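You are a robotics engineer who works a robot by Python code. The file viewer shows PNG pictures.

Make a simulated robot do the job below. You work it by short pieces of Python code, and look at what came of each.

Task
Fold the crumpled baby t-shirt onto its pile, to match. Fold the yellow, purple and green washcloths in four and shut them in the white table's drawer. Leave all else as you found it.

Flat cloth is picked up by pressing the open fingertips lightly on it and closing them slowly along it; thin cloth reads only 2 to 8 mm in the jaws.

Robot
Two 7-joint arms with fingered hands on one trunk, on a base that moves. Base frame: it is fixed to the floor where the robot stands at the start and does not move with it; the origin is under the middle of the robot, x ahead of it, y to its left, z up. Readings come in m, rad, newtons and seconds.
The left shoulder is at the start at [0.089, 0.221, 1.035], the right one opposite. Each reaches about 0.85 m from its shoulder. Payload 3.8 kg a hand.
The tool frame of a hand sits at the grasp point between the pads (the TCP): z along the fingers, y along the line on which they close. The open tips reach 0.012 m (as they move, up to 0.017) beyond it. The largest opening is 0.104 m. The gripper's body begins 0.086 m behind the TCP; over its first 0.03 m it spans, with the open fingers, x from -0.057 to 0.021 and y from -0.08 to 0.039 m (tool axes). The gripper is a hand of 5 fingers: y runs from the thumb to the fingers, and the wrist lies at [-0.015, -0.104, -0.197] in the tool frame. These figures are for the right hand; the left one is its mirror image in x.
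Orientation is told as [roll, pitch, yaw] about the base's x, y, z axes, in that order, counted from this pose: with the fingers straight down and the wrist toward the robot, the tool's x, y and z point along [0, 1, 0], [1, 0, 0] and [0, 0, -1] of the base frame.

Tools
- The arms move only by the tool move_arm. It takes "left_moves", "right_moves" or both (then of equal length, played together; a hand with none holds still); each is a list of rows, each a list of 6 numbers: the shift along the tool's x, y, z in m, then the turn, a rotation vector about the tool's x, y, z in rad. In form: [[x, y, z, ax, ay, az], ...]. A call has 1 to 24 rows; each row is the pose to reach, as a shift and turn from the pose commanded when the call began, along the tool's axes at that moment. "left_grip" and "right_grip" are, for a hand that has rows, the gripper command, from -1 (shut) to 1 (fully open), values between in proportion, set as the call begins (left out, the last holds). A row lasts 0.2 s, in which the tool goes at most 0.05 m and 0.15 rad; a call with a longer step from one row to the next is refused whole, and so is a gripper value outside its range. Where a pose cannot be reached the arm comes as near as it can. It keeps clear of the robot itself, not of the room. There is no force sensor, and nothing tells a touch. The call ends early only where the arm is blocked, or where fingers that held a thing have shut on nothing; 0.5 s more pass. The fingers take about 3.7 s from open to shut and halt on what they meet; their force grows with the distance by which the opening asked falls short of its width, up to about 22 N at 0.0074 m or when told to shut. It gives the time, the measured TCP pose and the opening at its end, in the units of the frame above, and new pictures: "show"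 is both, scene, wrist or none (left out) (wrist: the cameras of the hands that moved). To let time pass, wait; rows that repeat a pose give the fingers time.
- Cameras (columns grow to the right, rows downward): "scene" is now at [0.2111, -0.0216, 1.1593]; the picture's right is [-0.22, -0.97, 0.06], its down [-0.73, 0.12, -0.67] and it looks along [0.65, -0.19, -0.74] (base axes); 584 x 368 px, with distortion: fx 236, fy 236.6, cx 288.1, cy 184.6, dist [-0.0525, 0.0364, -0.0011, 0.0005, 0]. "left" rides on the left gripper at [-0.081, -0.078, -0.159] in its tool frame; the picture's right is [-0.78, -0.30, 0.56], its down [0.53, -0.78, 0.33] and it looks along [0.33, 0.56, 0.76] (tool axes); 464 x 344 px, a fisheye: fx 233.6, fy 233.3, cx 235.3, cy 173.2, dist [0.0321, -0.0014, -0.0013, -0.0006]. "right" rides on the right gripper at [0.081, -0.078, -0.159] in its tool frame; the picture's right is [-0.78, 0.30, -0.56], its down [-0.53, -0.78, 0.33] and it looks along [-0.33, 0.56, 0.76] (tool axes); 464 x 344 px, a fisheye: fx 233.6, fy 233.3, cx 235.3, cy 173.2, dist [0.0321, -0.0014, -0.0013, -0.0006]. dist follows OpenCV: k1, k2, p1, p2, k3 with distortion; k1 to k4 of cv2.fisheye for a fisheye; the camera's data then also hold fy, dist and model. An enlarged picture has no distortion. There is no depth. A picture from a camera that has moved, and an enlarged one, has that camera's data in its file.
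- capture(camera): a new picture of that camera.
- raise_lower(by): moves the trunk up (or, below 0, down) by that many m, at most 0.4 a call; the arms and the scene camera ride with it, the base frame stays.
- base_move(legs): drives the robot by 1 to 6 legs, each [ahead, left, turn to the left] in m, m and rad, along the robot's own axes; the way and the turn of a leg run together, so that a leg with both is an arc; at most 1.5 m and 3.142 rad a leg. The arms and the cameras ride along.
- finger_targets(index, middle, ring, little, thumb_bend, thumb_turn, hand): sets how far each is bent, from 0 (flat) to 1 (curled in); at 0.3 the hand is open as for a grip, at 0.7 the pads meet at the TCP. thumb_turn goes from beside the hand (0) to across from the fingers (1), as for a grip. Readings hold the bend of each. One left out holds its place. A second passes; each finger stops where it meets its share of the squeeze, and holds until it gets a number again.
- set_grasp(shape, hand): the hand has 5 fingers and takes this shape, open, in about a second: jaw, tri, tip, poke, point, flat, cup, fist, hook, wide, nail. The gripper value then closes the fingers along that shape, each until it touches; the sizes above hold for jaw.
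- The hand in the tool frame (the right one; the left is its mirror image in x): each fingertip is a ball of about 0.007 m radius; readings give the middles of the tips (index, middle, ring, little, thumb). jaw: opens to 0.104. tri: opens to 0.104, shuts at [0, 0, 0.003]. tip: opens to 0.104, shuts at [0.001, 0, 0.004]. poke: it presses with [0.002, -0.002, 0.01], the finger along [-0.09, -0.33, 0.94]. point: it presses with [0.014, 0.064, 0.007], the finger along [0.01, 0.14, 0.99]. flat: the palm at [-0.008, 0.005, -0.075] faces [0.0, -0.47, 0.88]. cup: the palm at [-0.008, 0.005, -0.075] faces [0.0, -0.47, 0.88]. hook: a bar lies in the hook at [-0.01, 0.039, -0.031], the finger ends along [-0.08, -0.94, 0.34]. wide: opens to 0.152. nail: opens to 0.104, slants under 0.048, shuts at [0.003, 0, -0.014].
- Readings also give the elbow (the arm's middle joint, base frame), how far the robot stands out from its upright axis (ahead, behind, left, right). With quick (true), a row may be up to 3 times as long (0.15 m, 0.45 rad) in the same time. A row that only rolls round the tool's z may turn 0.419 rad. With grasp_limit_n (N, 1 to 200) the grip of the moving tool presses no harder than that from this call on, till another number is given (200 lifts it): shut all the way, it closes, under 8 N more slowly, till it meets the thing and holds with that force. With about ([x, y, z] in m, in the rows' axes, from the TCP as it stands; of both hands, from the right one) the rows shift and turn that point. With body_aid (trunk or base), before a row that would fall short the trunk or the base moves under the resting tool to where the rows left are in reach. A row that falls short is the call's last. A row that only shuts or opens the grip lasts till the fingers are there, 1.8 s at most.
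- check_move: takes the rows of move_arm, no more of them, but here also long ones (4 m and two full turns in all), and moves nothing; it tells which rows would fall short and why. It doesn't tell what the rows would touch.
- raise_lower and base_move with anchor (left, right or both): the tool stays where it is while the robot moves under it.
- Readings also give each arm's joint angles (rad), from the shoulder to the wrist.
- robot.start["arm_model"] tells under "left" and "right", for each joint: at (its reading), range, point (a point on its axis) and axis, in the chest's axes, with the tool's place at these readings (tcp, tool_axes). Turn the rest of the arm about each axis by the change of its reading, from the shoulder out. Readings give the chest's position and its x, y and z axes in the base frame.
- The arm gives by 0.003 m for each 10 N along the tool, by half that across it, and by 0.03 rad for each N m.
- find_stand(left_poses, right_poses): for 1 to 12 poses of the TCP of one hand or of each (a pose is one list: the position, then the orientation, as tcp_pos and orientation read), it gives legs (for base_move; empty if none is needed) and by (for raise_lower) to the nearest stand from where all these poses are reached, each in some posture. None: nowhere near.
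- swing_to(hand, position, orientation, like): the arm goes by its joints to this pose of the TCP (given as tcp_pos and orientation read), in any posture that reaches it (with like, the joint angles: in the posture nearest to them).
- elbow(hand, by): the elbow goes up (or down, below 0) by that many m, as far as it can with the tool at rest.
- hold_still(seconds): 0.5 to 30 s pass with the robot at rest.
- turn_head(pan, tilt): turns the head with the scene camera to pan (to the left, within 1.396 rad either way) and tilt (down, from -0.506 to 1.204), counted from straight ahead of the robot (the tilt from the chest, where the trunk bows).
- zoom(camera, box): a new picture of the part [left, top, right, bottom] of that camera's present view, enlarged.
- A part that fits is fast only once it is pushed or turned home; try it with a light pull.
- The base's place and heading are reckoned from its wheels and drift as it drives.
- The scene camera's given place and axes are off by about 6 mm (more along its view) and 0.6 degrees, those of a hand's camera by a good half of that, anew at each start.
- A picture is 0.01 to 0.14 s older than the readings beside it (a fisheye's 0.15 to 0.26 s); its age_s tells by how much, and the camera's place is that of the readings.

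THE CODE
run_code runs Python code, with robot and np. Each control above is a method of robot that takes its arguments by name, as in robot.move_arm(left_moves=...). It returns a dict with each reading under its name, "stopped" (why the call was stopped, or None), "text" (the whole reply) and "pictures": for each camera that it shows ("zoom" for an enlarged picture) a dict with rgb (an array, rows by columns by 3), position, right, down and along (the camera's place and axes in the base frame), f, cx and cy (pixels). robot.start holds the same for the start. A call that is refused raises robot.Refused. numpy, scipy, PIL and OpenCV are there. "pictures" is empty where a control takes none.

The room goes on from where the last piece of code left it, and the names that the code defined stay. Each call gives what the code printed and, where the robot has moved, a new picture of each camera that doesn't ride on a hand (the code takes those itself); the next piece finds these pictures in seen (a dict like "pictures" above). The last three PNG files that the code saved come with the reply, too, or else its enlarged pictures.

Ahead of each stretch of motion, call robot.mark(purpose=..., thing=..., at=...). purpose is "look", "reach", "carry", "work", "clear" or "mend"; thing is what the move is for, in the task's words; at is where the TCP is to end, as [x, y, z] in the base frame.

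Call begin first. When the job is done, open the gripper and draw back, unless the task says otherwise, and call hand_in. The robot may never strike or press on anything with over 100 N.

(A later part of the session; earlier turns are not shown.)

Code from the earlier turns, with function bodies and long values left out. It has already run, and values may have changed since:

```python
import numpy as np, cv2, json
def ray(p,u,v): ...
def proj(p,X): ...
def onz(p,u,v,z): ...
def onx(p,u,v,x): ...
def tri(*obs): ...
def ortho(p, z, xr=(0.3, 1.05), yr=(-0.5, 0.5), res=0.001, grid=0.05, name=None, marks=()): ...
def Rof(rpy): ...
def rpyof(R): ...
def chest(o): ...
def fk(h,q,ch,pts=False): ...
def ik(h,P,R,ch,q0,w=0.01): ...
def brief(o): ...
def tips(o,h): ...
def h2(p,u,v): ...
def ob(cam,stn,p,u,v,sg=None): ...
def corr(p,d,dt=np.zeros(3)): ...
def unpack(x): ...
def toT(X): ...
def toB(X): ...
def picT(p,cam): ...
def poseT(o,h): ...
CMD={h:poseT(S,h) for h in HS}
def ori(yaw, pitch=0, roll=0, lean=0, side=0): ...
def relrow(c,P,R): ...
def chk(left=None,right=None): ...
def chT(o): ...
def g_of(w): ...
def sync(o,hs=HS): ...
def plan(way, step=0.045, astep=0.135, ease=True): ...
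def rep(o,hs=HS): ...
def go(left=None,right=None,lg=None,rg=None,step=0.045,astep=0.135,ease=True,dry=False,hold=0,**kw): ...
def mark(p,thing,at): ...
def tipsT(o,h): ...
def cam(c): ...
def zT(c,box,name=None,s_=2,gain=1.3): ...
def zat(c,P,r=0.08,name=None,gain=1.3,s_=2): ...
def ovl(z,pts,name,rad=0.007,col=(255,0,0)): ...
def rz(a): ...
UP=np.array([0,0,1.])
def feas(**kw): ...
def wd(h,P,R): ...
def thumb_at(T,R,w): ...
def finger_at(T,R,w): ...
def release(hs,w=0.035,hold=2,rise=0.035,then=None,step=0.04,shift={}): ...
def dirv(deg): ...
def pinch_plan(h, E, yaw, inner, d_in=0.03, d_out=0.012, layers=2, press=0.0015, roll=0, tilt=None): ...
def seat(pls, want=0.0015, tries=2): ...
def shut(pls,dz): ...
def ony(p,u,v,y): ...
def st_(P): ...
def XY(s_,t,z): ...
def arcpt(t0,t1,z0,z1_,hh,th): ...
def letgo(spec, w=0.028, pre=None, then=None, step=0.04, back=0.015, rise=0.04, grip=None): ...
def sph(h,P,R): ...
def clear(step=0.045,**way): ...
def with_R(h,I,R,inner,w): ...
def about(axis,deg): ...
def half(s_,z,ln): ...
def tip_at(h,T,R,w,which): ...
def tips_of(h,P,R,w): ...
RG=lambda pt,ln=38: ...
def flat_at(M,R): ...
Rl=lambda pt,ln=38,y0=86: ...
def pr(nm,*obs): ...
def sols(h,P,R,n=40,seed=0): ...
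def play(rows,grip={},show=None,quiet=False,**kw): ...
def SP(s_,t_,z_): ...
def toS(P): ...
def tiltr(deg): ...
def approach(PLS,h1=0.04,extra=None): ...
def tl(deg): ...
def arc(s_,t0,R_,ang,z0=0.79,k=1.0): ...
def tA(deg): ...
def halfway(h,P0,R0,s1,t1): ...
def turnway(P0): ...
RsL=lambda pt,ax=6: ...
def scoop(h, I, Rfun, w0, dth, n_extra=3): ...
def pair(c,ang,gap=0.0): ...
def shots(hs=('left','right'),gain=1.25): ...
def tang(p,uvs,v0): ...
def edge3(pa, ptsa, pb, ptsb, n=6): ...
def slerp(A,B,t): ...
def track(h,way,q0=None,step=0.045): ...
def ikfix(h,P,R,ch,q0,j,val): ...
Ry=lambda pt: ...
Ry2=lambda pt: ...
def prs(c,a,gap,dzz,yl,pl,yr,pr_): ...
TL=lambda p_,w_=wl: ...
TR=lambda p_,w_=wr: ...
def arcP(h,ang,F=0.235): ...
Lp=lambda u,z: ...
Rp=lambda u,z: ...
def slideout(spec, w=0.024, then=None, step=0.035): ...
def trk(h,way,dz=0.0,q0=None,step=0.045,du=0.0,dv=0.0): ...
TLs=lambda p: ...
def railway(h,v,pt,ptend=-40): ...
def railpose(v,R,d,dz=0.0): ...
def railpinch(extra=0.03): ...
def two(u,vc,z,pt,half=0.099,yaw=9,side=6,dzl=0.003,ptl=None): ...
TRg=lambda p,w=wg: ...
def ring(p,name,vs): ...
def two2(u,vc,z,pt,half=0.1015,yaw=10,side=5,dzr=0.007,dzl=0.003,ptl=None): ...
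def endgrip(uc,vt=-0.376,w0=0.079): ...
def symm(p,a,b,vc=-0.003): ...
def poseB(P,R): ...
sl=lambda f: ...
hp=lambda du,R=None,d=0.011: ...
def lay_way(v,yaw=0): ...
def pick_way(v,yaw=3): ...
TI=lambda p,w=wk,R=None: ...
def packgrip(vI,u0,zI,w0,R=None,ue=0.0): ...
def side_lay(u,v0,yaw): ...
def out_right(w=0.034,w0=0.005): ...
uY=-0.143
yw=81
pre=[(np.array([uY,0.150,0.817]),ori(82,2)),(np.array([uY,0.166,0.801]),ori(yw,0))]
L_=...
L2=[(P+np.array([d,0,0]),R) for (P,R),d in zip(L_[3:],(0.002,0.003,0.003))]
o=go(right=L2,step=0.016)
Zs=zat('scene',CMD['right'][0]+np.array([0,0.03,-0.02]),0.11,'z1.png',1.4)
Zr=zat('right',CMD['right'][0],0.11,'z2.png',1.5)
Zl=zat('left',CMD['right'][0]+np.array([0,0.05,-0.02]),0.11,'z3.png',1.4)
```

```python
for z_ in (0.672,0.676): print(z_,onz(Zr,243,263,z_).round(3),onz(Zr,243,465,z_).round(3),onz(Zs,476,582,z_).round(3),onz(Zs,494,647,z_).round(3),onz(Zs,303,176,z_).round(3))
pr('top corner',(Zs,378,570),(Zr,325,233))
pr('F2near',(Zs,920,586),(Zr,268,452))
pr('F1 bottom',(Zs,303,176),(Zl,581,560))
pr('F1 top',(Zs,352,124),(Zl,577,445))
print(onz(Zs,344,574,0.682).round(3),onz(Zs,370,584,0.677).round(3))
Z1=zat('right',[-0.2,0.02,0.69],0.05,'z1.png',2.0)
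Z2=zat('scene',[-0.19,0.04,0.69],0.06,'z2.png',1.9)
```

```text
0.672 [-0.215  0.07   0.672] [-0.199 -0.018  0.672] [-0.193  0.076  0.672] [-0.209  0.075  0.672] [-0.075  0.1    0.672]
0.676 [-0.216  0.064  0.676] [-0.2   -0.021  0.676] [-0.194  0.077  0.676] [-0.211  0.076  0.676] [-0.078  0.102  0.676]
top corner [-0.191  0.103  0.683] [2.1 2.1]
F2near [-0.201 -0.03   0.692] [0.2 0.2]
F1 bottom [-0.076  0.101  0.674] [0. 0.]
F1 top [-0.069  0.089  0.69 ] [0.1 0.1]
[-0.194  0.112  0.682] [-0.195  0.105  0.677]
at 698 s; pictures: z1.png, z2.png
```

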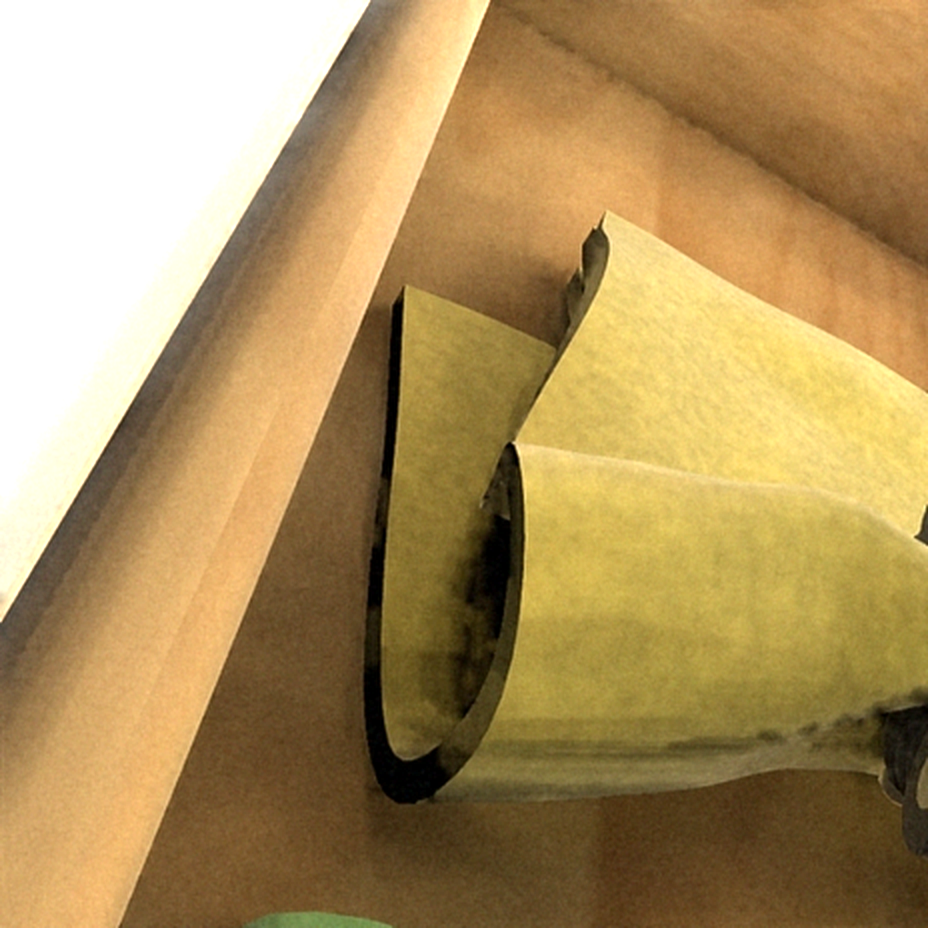

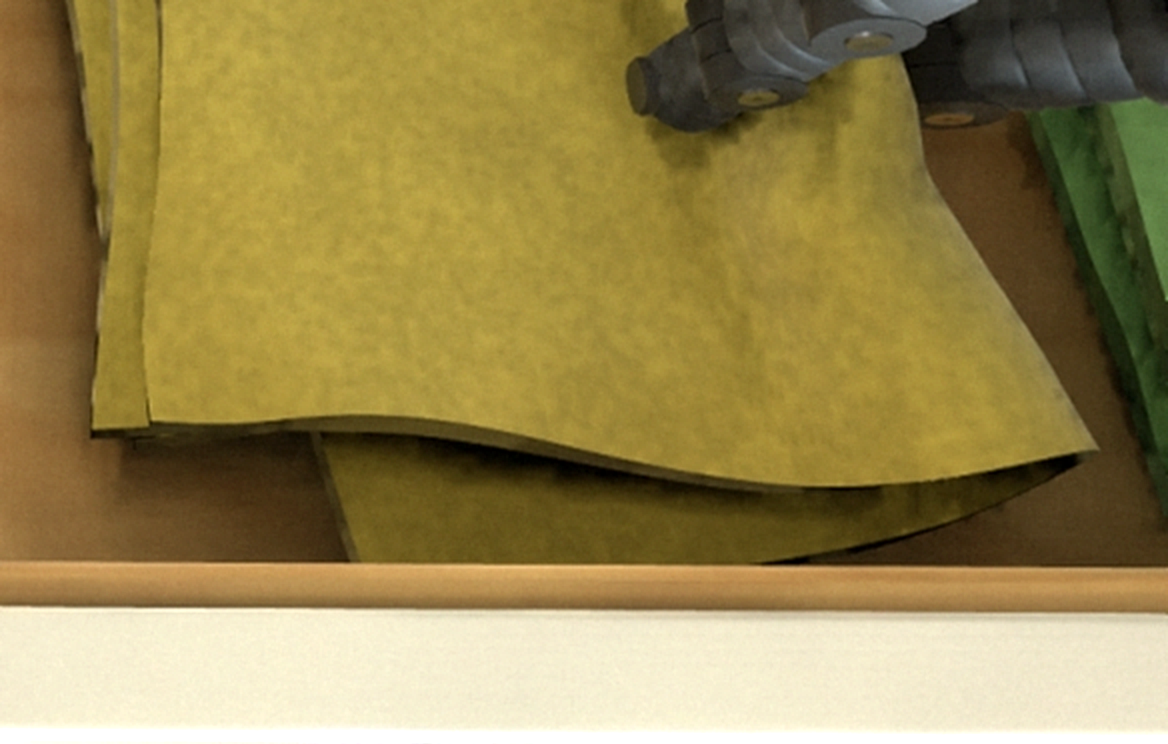

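```python
up=[(np.array([-0.14,0.022,0.735]),ori(80,-24)),(np.array([-0.139,0.065,0.783]),ori(75,-12)),(np.array([-0.138,0.115,0.813]),ori(68,-3)),(np.array([-0.137,0.160,0.812]),ori(63,0))]
assert feas(right=up); print(trk('right',up,step=0.03)[::2].round(2)); clear(right=up)
mark('mend','yellow washcloth',[-0.14,0.006,0.701])
o=go(right=up,step=0.025,astep=0.11)
t=tipsT(o,'right'); print(np.linalg.norm(t[:4]-t[4],axis=1).round(4), o['right_bend'])
Zs=zat('scene',CMD['right'][0]-UP*0.05,0.11,'z1.png',1.3)
Zr=zat('right',CMD['right'][0]-UP*0.05,0.12,'z2.png',1.3)
```

```text
[[ 0.19  0.67 -0.09  1.35  1.84 -1.43 -1.7   0.    0.  ]
 [ 0.12  0.76 -0.1   1.72  1.66 -1.27 -1.32  0.    0.  ]
 [ 0.19  0.78 -0.2   1.97  1.38 -1.24 -0.87  0.    0.  ]
 [ 0.32  0.68 -0.37  2.07  1.06 -1.31 -0.51  0.    0.  ]]
hands 0.211 6 [5, 2] rail/cloths (0.385, 6, 1) table (-0.064, 0, 15) rows 7
t 700.6 rows 10 q2 [[0.377, 0.688]]
  right T [-0.137  0.162  0.812] rpy [-0.1 -0.1 62.9] err mm [0.4 2.4 0.5] deg 0.2 open 0.006
[0.021 0.032 0.045 0.067] [0.66, 0.6, 0.55, 0.45, 0.67, 1.0]
at 701 s; pictures: scene, z1.png, z2.png
```

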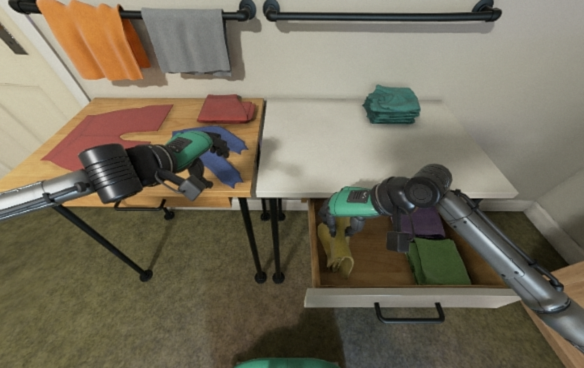

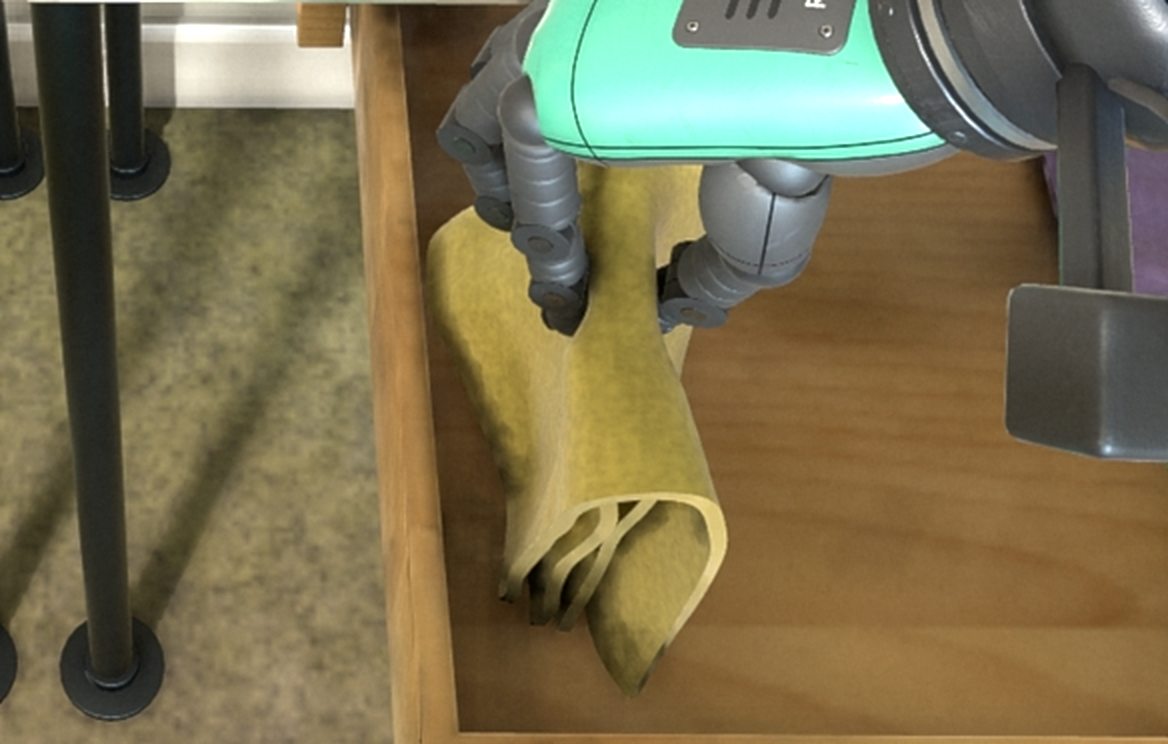

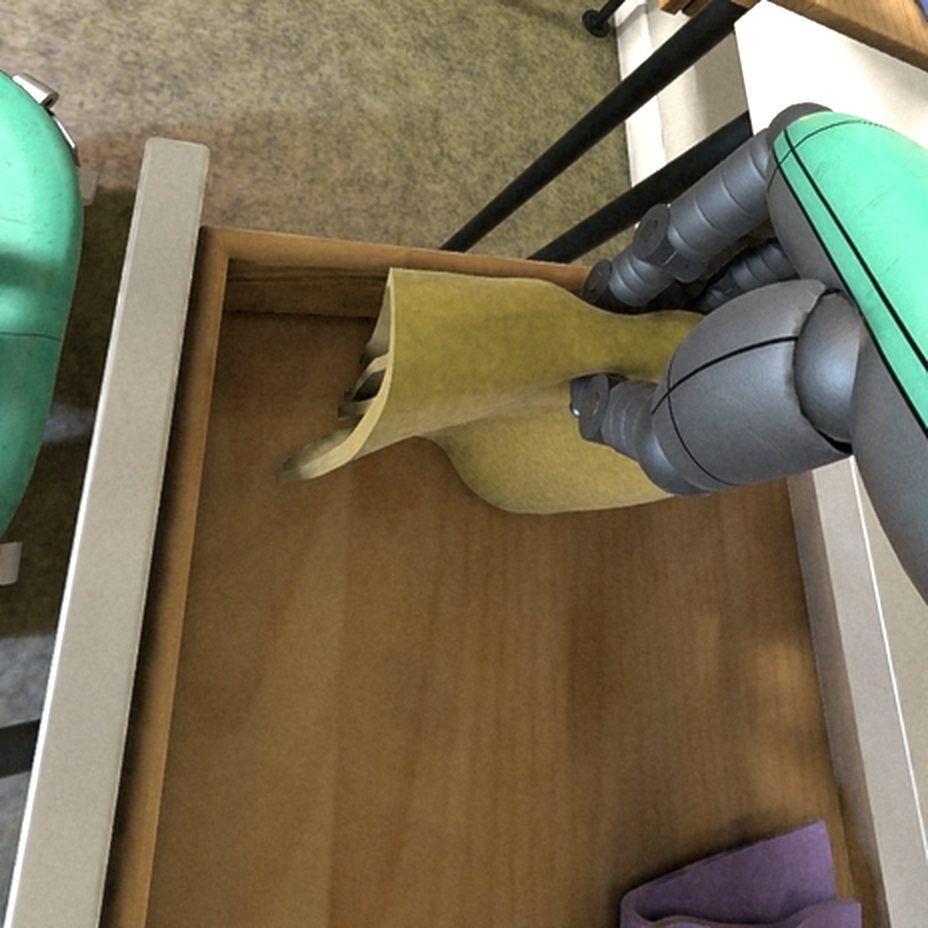

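```python
pr('bot corner',(Zs,632,697),(Zr,277,477))
pr('3rd',(Zs,565,630),(Zr,340,416))
print(onz(Zr,520,512,0.71).round(3),onz(Zr,420,437,0.70).round(3),onz(Zs,428,260,0.72).round(3))
La=[(np.array([-0.135,0.168,0.798]),ori(61,-1)),(np.array([-0.135,0.158,0.786]),ori(60,-4)),(np.array([-0.138,0.118,0.778]),ori(60,-8)),(np.array([-0.141,0.072,0.764]),ori(62,-14))]
assert feas(right=La)
o=go(right=La,step=0.016)
Zs=zat('scene',CMD['right'][0]+np.array([0,0.03,-0.05]),0.11,'z1.png',1.3)
Zr=zat('right',CMD['right'][0]-UP*0.05,0.12,'z2.png',1.3)
```

```text
bot corner [-0.2    0.139  0.674] [0.3 0.3]
3rd [-0.181  0.159  0.683] [1.3 1.3]
[-0.116  0.117  0.71 ] [-0.153  0.149  0.7  ] [-0.076  0.195  0.72 ]
t 705.6 rows 9 q2 [[-0.007, 0.848]]
  right T [-0.141  0.074  0.764] rpy [ -0.  -14.   61.8] err mm [ 0.2  2.3 -0.1] deg 0.2 open 0.006
at 706 s; pictures: scene, z1.png, z2.png
```

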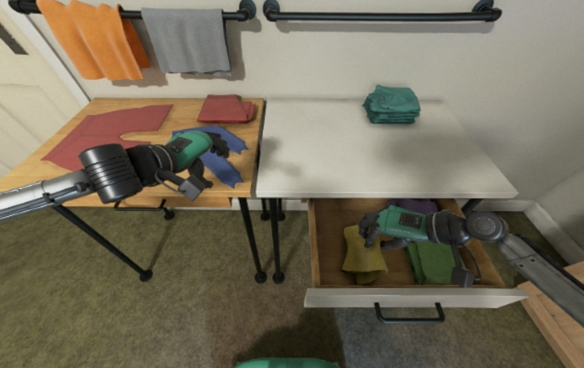

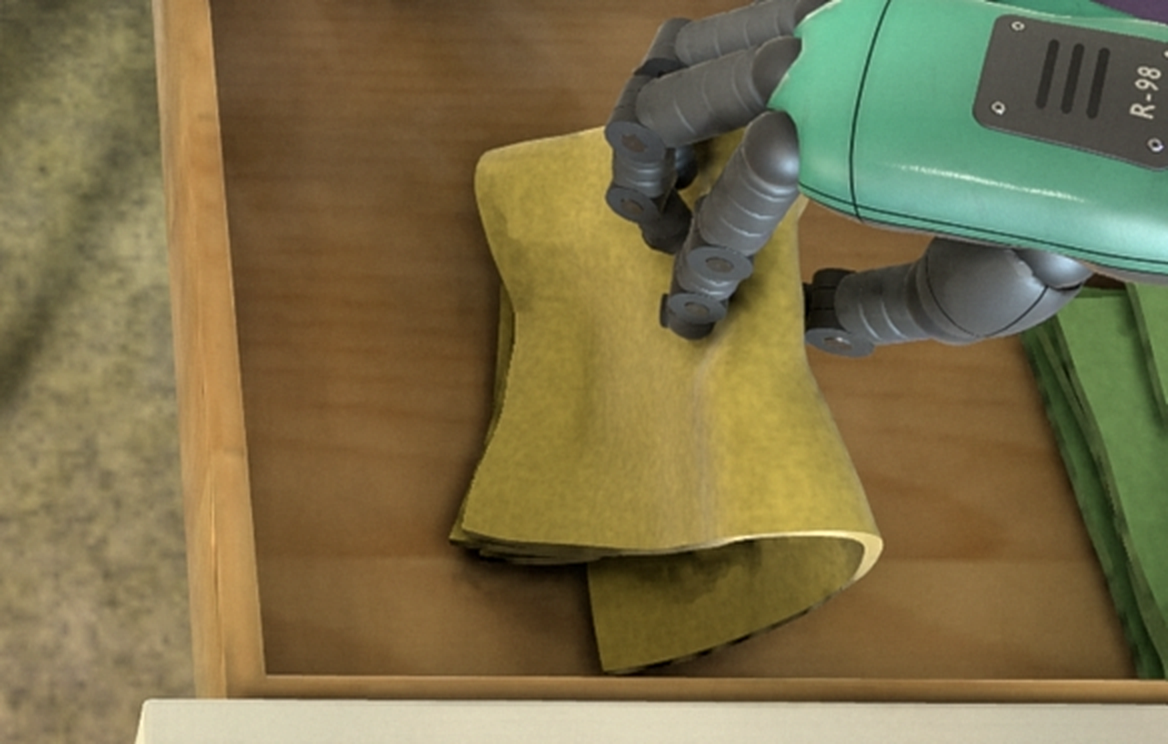

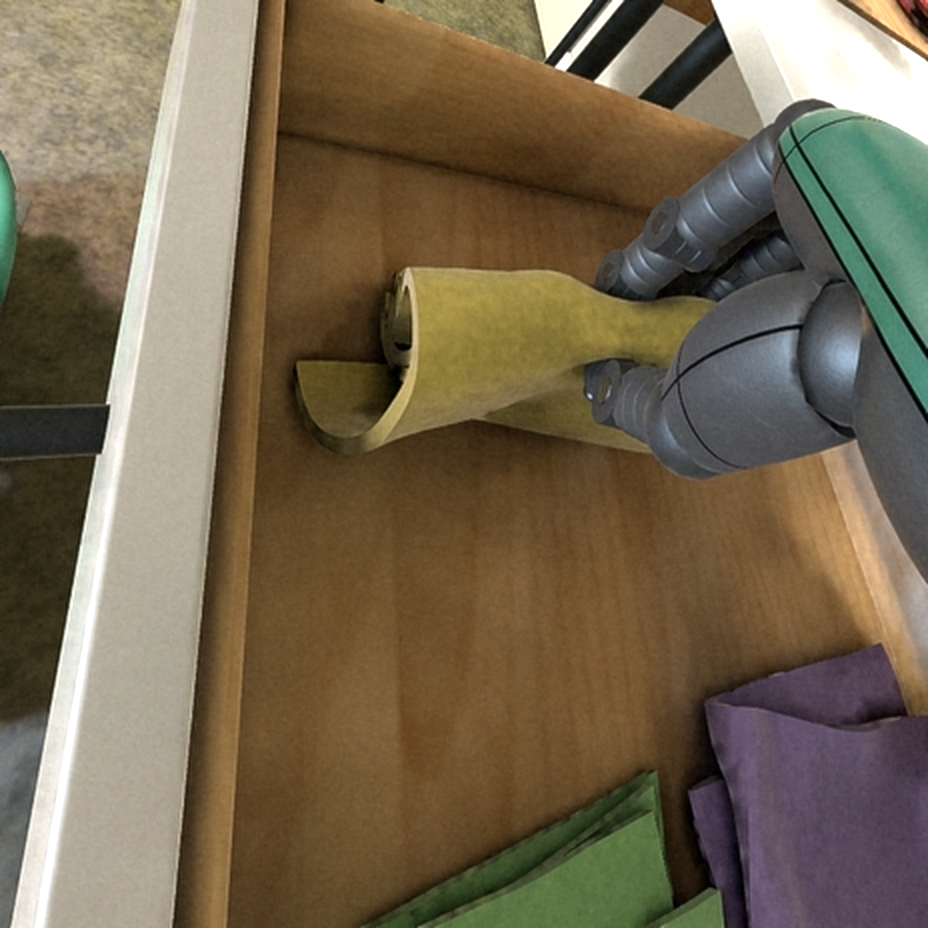

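```python
print(onz(Zs,605,670,0.674).round(3),onz(Zs,452,540,0.682).round(3),onz(Zr,296,361,0.674).round(3))
Lb=[(np.array([-0.141,0.068,0.765]),ori(82,-14)),(np.array([-0.139,0.062,0.763]),ori(102,-15))]
assert feas(right=Lb); print(trk('right',Lb)[-1].round(2))
o=go(right=Lb,step=0.016,astep=0.11)
Zs=zat('scene',CMD['right'][0]+np.array([0,0.03,-0.05]),0.11,'z1.png',1.3)
Zr=zat('right',CMD['right'][0]-UP*0.05,0.12,'z2.png',1.3)
```

```text
[-0.209  0.1    0.674] [-0.176  0.138  0.682] [-0.205  0.101  0.674]
[ 0.45  0.74 -0.38  1.52  1.7  -1.56 -1.55  0.    0.  ]
t 707.6 rows 8 q2 [[0.454, 0.747]]
  right T [-0.139  0.064  0.764] rpy [ -0.1 -15.  102. ] err mm [0.4 2.2 0.7] deg 0.1 open 0.0057
at 708 s; pictures: scene, z1.png, z2.png
```

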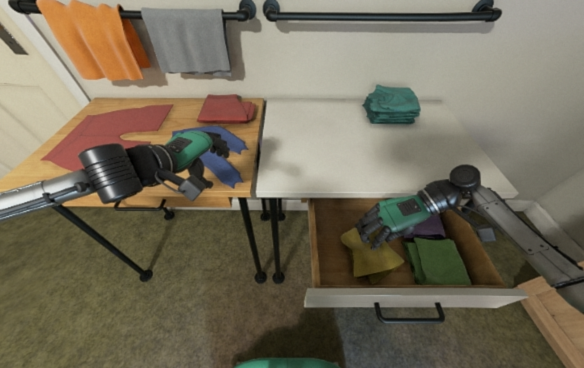

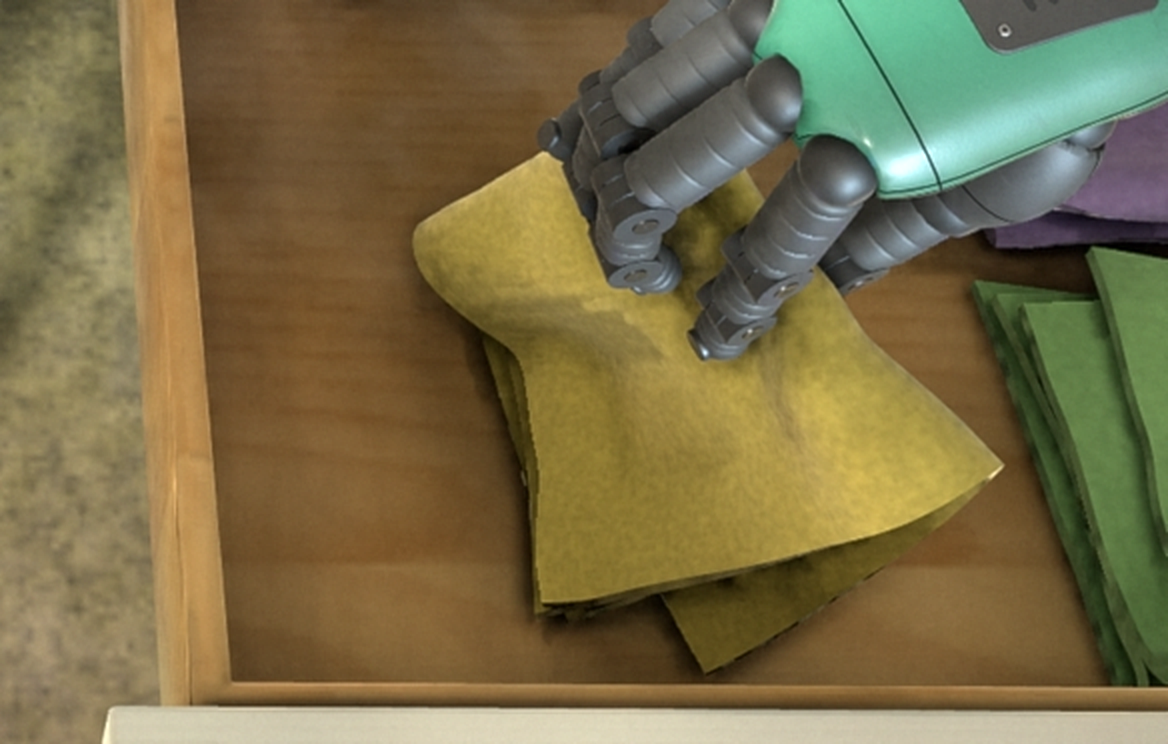

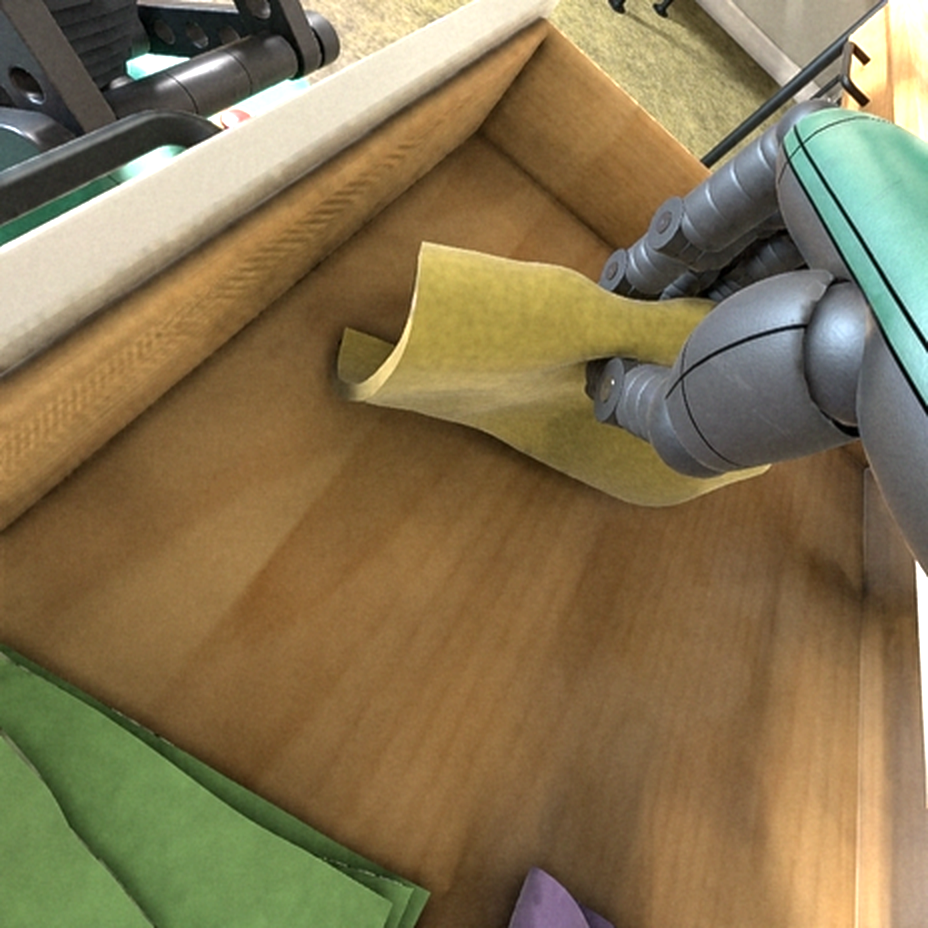

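```python
Lc=[(np.array([-0.138,0.048,0.738]),ori(102,-21)),(np.array([-0.137,0.034,0.714]),ori(102,-27)),(np.array([-0.137,0.024,0.703]),ori(102,-31)),(np.array([-0.137,0.010,0.700]),ori(102,-31))]
assert feas(right=Lc); print(trk('right',Lc)[-1].round(2))
mark('carry','yellow washcloth',Lc[-1][0])
o=go(right=Lc,step=0.014)
Zs=zat('scene',CMD['right'][0]+np.array([0,0.03,-0.02]),0.11,'z1.png',1.4)
Zr=zat('right',CMD['right'][0],0.11,'z2.png',1.5)
```

```text
[ 0.58  0.61 -0.38  0.88  1.83 -1.77 -2.01  0.    0.  ]
t 710.2 rows 8 q2 [[0.579, 0.611]]
  right T [-0.137  0.012  0.7  ] rpy [  0.1 -30.9 101.9] err mm [0.2 2.1 0.1] deg 0.2 open 0.0057
at 710 s; pictures: scene, z1.png, z2.png
```

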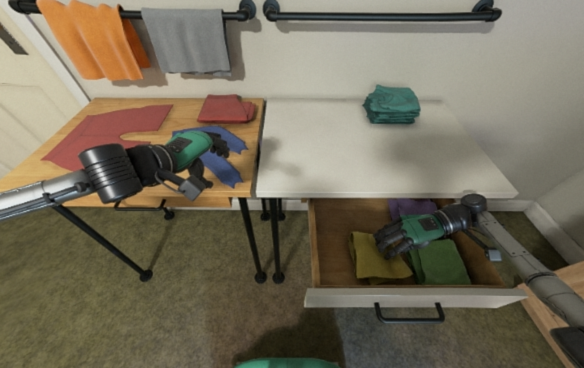

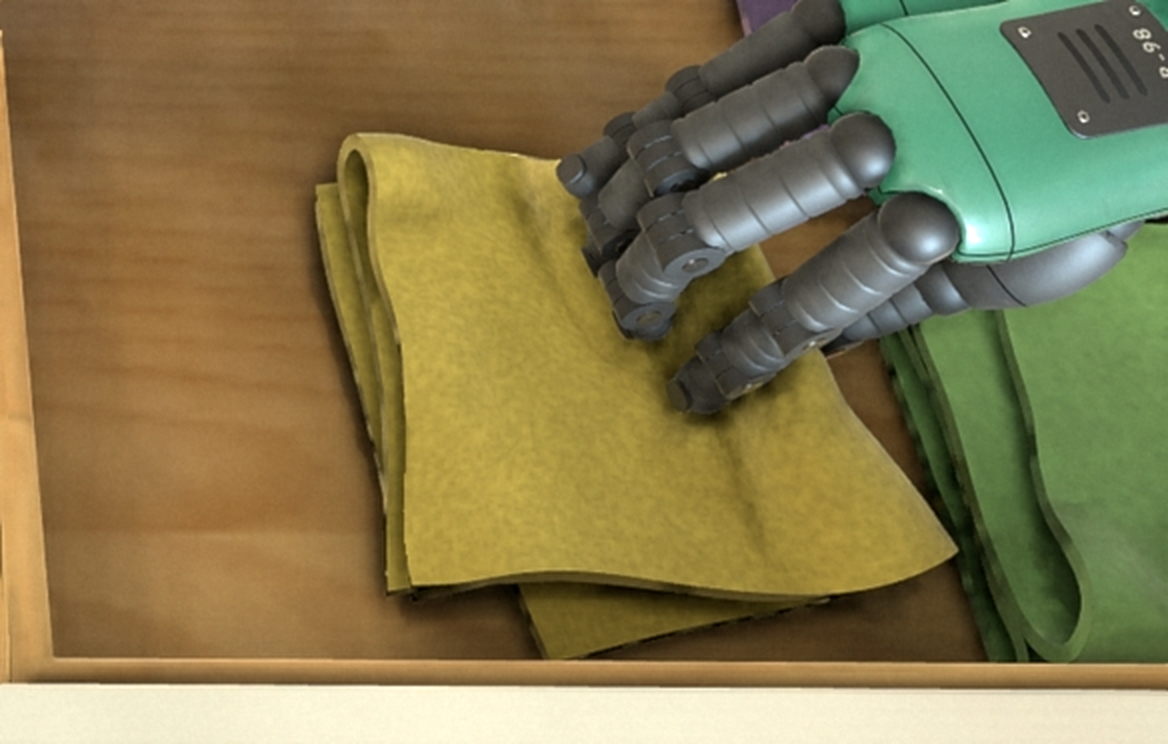

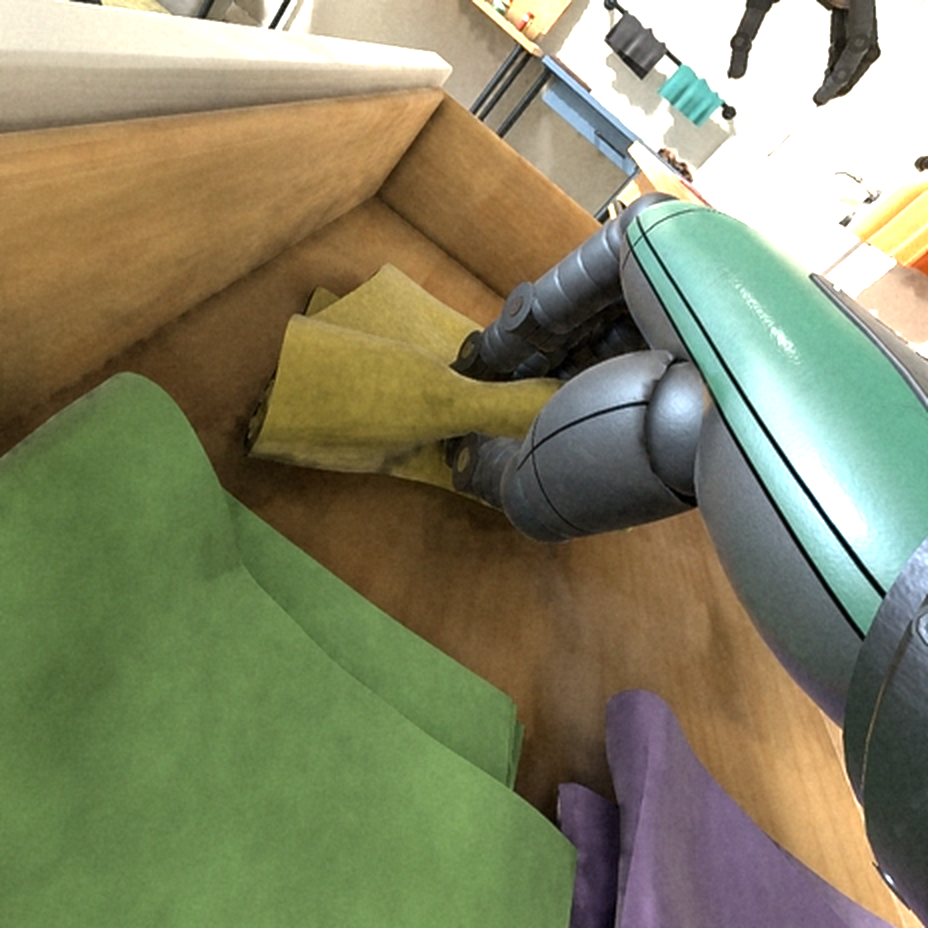

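```python
rows=out_right()
assert chk(right=rows).startswith('every')
mark('clear','yellow washcloth',rows[-1][0])
o=play({'right':rows},{'right':0.034},grasp_limit_n=200)
Zs=zat('scene',[-0.14,0.03,0.68],0.11,'z1.png',1.4)
Zr=zat('right',[-0.15,0.04,0.68],0.10,'z2.png',1.6)
```

```text
t 712.4 rows 9 q2 [[0.579, 0.693]]
  right T [-0.131 -0.017  0.753] rpy [  0.1 -30.7 101.9] err mm [-0.   1.9  0.1] deg 0.4 open 0.0343
at 712 s; pictures: scene, z1.png, z2.png
```

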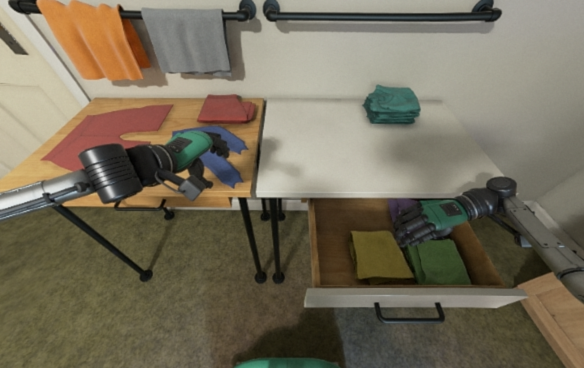

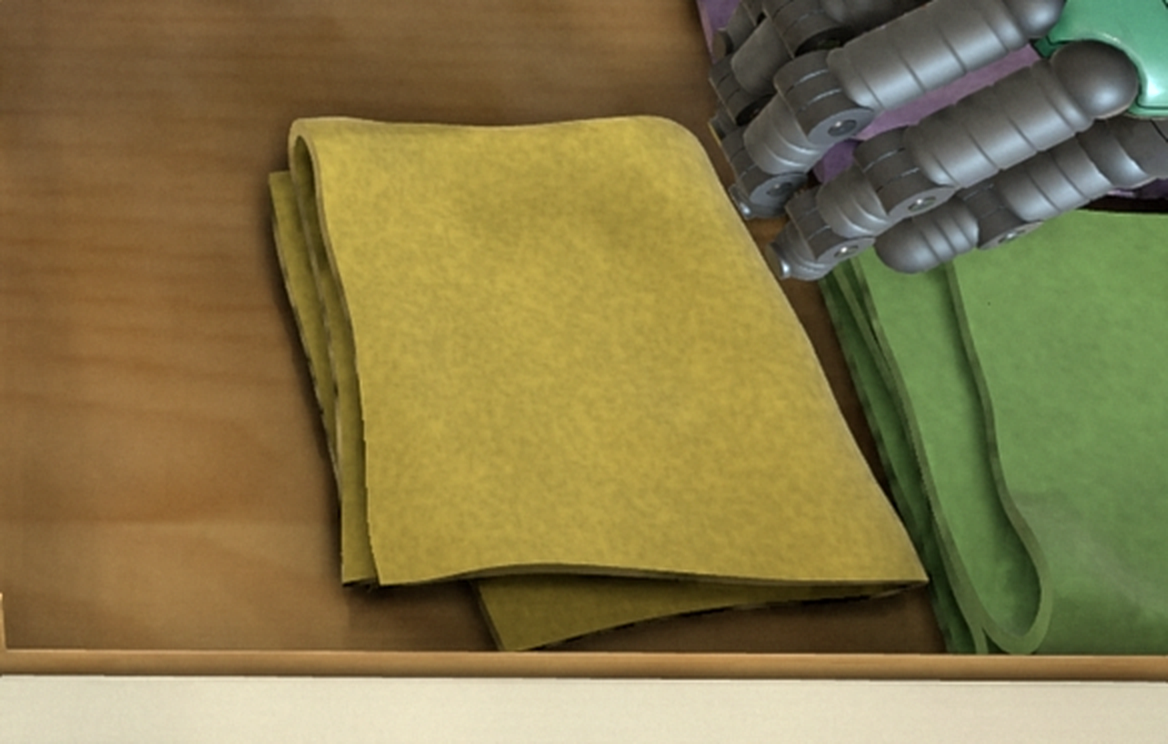

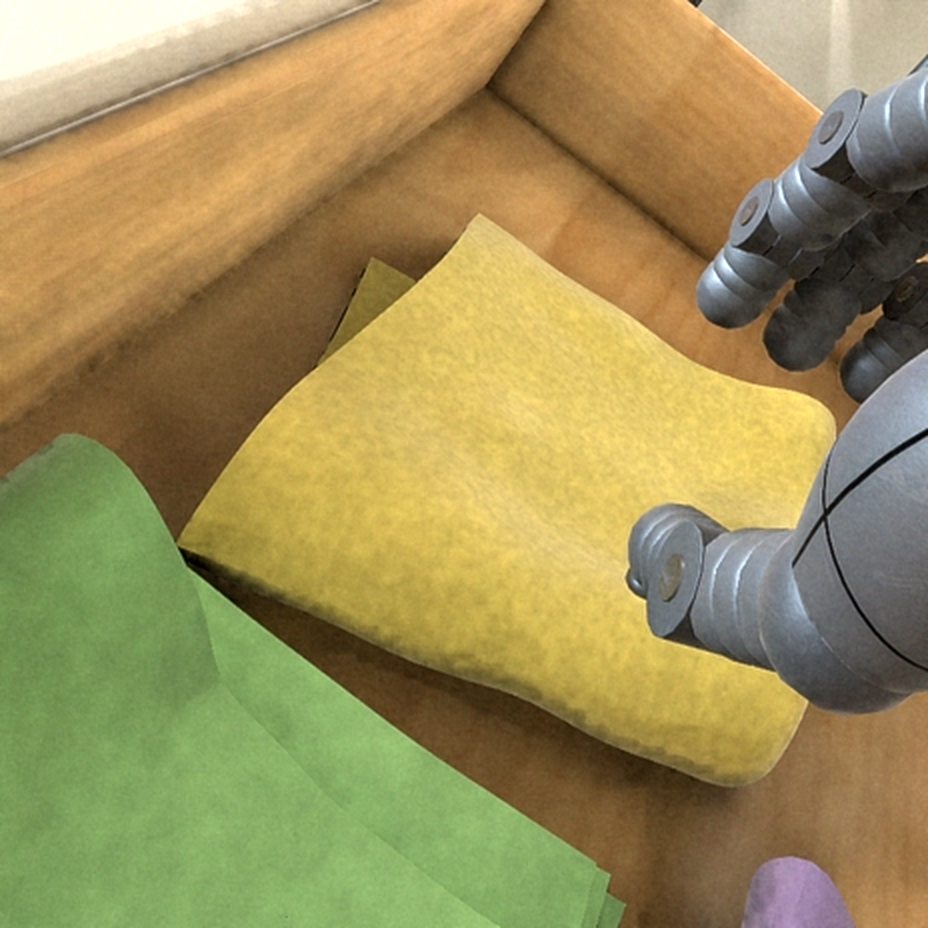

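```python
Cb=pr('bottom corner',(Zs,502,652),(Zr,372,259))
Ct=pr('top corner',(Zs,380,581),(Zr,478,214))
pr('F2near',(Zs,926,581),(Zr,178,543))
print(onz(Zs,343,582,0.679).round(3),onz(Zs,364,585,0.676).round(3),onz(Zs,270,173,0.674).round(3),onz(Zs,295,124,0.69).round(3),onz(Zs,690,128,0.685).round(3))
print(onz(Zs,472,582,0.674).round(3),onz(Zs,502,652,0.674).round(3),onz(Zs,760,607,0.674).round(3))
print(np.linalg.norm((Cb-Ct)[:2]))
print(onz(Zr,300,220,0.672).round(3),onz(Zr,100,350,0.672).round(3),onz(Zr,487,88,0.672).round(3))
```

```text
bottom corner [-0.208  0.066  0.67 ] [2.1 2.1]
top corner [-0.194  0.097  0.683] [1.9 1.9]
F2near [-0.193 -0.044  0.679] [2.3 2.3]
[-0.195  0.106  0.679] [-0.195  0.099  0.676] [-0.076  0.103  0.674] [-0.069  0.098  0.69 ] [-0.068 -0.019  0.685]
[-0.193  0.071  0.674] [-0.211  0.067  0.674] [-0.2   -0.002  0.674]
0.03391651515117672
[-0.225  0.06   0.672] [-0.228 -0.012  0.672] [-0.223  0.193  0.672]
at 712 s; pictures: none, as the robot has not moved
```

```python
Re=ori(84,-11,lean=-12); we=0.042
def tipsAt(P,R,w):
    h=w/2+0.0075
    return np.array([P+R@np.array(x) for x in ([0.006,h,0.004],[-0.011,h+0.0005,0.004],[-0.028,h+0.001,0.0],[-0.043,h+0.002,-0.012],[0,-h,0.003])])
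Pe=tip_at('right',[-0.2025,0.038,0.680],Re,we,'thumb'); print(Pe.round(4)); print(tipsAt(Pe,Re,we).round(4))
# body corners against the drawer's front (wall u<-0.227 below z 0.74, panel u<-0.24 below 0.757)
for x in ([0.02,-0.045,-0.03],[0.022,-0.065,-0.06],[0.022,-0.08,-0.086],[0.024,0.04,-0.04],[0.024,0.0,-0.086],[0.081,-0.078,-0.159]): print(x,(Pe+Re@np.array(x)).round(3))
eA=[(np.array([-0.165,0.035,0.748]),ori(92,-19,lean=-7)),(Pe+np.array([0.005,0,0.035]),Re),(Pe+np.array([0.001,0,0.013]),Re)]
print(feas(right=eA+[(Pe,Re)])); print(trk('right',eA)[::2].round(2))
```

```text
[-0.198  0.065  0.688]
[[-0.201  0.095  0.69 ]
 [-0.184  0.093  0.686]
 [-0.167  0.091  0.687]
 [-0.15   0.088  0.695]
 [-0.203  0.038  0.68 ]]
[0.02, -0.045, -0.03] [-0.218  0.018  0.713]
[0.022, -0.065, -0.06] [-0.217 -0.007  0.739]
[0.022, -0.08, -0.086] [-0.215 -0.027  0.762]
[0.024, 0.04, -0.04] [-0.208  0.099  0.738]
[0.024, 0.0, -0.086] [-0.205  0.051  0.775]
[0.081, -0.078, -0.159] [-0.258 -0.033  0.845]
True
[[ 0.51  0.71 -0.3   1.11  1.87 -1.77 -1.81  0.    0.  ]
 [ 0.29  0.78 -0.27  1.51  1.79 -1.51 -1.48  0.    0.  ]
 [ 0.19  0.81 -0.32  1.69  1.62 -1.35 -1.21  0.    0.  ]]
at 712 s; pictures: scene
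```

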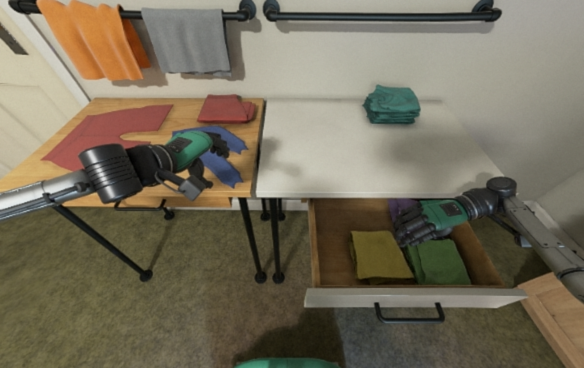

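```python
mark('mend','yellow washcloth',Pe)
o=go(right=eA,rg=we,step=0.025,astep=0.11)
print(tipsT(o,'right').round(4))
Zs=zat('scene',[-0.19,0.06,0.68],0.06,'z1.png',1.8)
Zr=zat('right',[-0.195,0.06,0.68],0.06,'z2.png',2.0)
Zl=zat('left',[-0.19,0.06,0.68],0.07,'z3.png',1.8)
```

```text
t 714.3 rows 7 q2 [[0.197, 0.81]]
  right T [-0.197  0.068  0.701] rpy [12.2 -9.2 81.7] err mm [0.3 2.3 0.1] deg 0.3 open 0.0405
[[-0.199  0.096  0.703]
 [-0.183  0.094  0.698]
 [-0.166  0.092  0.699]
 [-0.148  0.091  0.708]
 [-0.201  0.039  0.693]]
Traceback (most recent call last):
  File "code387", line 6, in <module>
    Zl=zat('left',[-0.19,0.06,0.68],0.07,'z3.png',1.8)
  File "code19", line 60, in zat
    return zT(c,[max(0,uv[0]-kx),max(0,uv[1]-k),min(W,uv[0]+kx),min(H,uv[1]+k)],name,s_,gain)
  File "code19", line 56, in zT
    def zT(c,box,name=None,s_=2,gain=1.3): return picT(zs(c,[int(x) for x in box],name or 'tmp.png',s_,gain),c)
                                                       ~~^^^^^^^^^^^^^^^^^^^^^^^^^^^^^^^^^^^^^^^^^^^^^^^^^^^
  File "code94", line 3, in zs
    z=robot.zoom(camera=cam,box=box)['pictures']['zoom']
      ~~~~~~~~~~^^^^^^^^^^^^^^^^^^^^
Refused: 501 is not a number from 0 to 464
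at 714 s; pictures: scene, z1.png, z2.png
```

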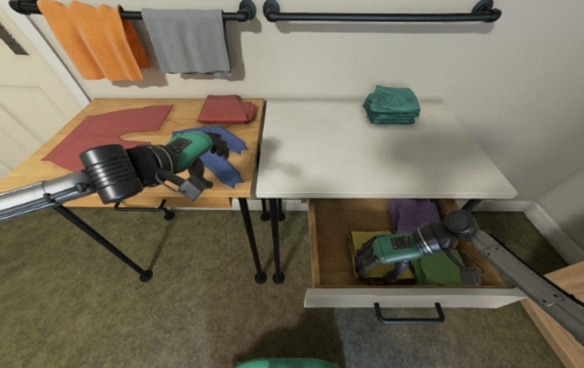

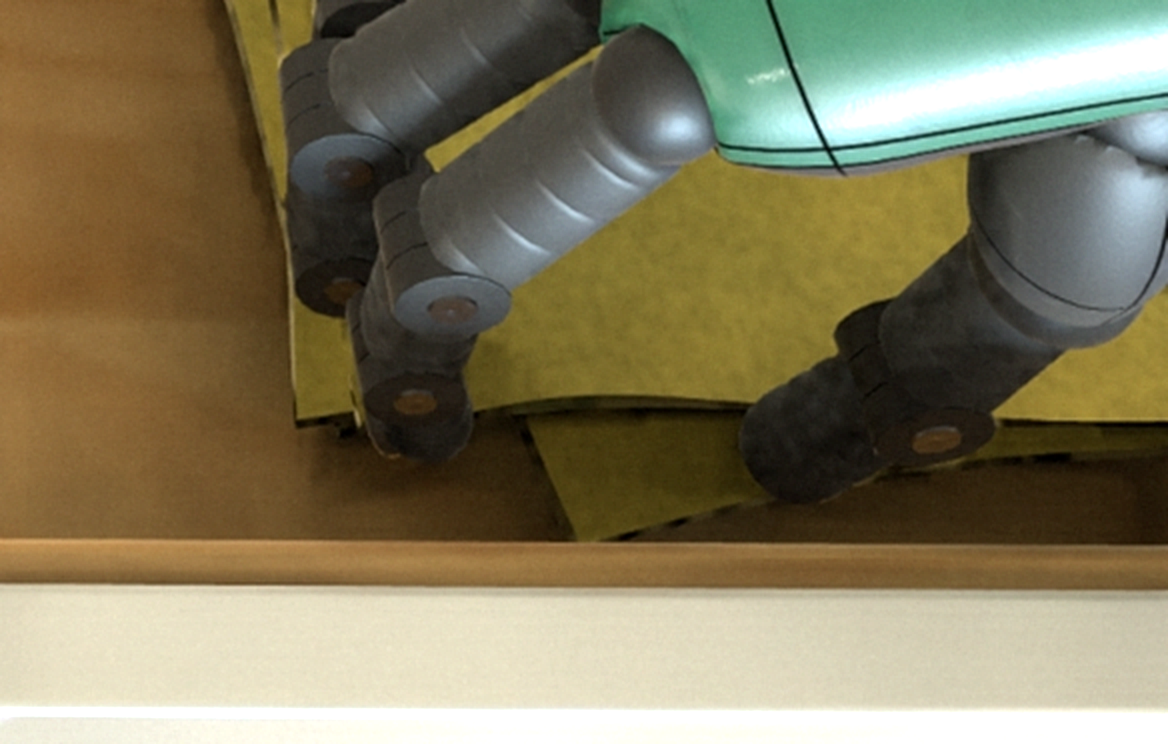

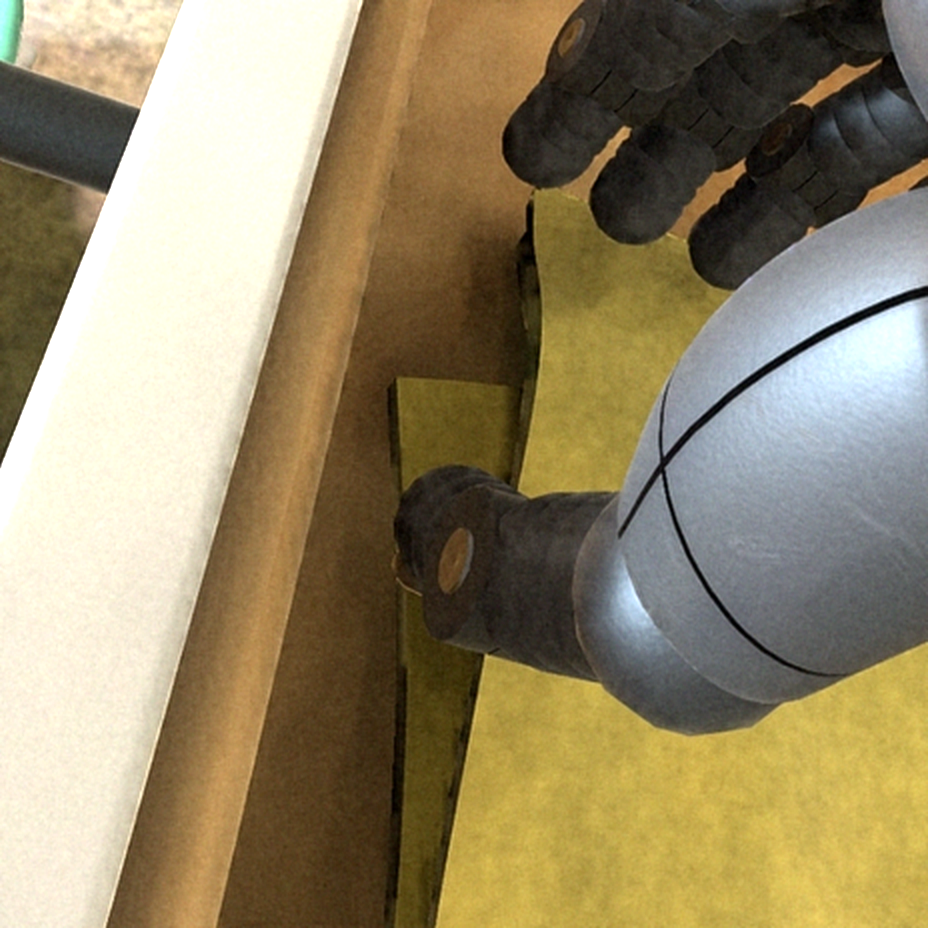

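```python
for nm,(x,y,z_) in dict(bc=(397,379,0.674),be1=(400,560,0.674),be2=(402,700,0.674),bl=(520,386,0.674),tc=(536,190,0.682),te1=(530,420,0.687),te2=(485,660,0.688),tl=(690,242,0.682),sh=(500,300,0.672)).items(): print(nm,onz(Zr,x,y,z_).round(4))
t=tipsT(o,'right'); print([proj(Zr,x)[0].round() for x in t]); print([proj(Zs,x)[0].round() for x in t])
for z_ in (0.674,): print(proj(Zr,[-0.2025,0.04,z_]).round(),proj(Zs,[-0.2025,0.04,z_]).round(),proj(Zr,[-0.184,0.094,0.68]).round(),proj(Zs,[-0.184,0.094,0.68]).round())
pr('bc',(Zr,397,379),(Zs,580,543))
```

```text
bc [-0.207  0.066  0.674]
be1 [-0.202  0.04   0.674]
be2 [-0.198  0.023  0.674]
bl [-0.188  0.07   0.674]
tc [-0.192  0.101  0.682]
te1 [-0.19   0.059  0.687]
te2 [-0.193  0.025  0.688]
tl [-0.164  0.101  0.682]
sh [-0.192  0.085  0.672]
[array([546., 130.]), array([628., 189.]), array([726., 233.]), array([859., 248.]), array([450., 520.])]
[array([403., 389.]), array([387., 290.]), array([379., 176.]), array([376.,  36.]), array([780., 429.])]
[[393. 558.]] [[740. 481.]] [[572. 245.]] [[360. 341.]]
bc [-0.209  0.066  0.673] [2.2 2.2]
at 714 s; pictures: none, as the robot has not moved
```

```python
Re=ori(84,-14,lean=-10); we=0.035
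Pe=tip_at('right',[-0.2003,0.045,0.6785],Re,we,'thumb'); print(tipsAt(Pe,Re,we).round(4))
print([(Pe+Re@np.array(x)).round(3) for x in ([0.02,-0.045,-0.03],[0.022,-0.065,-0.06],[0.022,-0.08,-0.086])])
rows=[(Pe+np.array([0,0,0.012]),Re),(Pe+np.array([0,0,0.006]),Re),(Pe,Re)]
assert chk(right=rows).startswith('every')
o=play({'right':rows},{'right':we})
print(tipsT(o,'right').round(4))
Zs=zat('scene',[-0.19,0.06,0.68],0.06,'z1.png',1.8)
Zr=zat('right',[-0.195,0.06,0.68],0.06,'z2.png',2.2)
```

```text
[[-0.199  0.094  0.69 ]
 [-0.182  0.093  0.687]
 [-0.165  0.091  0.688]
 [-0.149  0.087  0.697]
 [-0.2    0.045  0.678]]
[array([-0.218,  0.02 ,  0.709]), array([-0.218, -0.006,  0.734]), array([-0.217, -0.027,  0.756])]
t 715.4 rows 3 q2 [[0.159, 0.782]]
  right T [-0.196  0.071  0.688] rpy [ 10.1 -12.7  81.6] err mm [0.6 2.2 1.2] deg 0.1 open 0.0307
[[-0.199  0.093  0.69 ]
 [-0.182  0.091  0.688]
 [-0.166  0.087  0.686]
 [-0.149  0.083  0.697]
 [-0.2    0.054  0.682]]
at 715 s; pictures: scene, z1.png, z2.png
```

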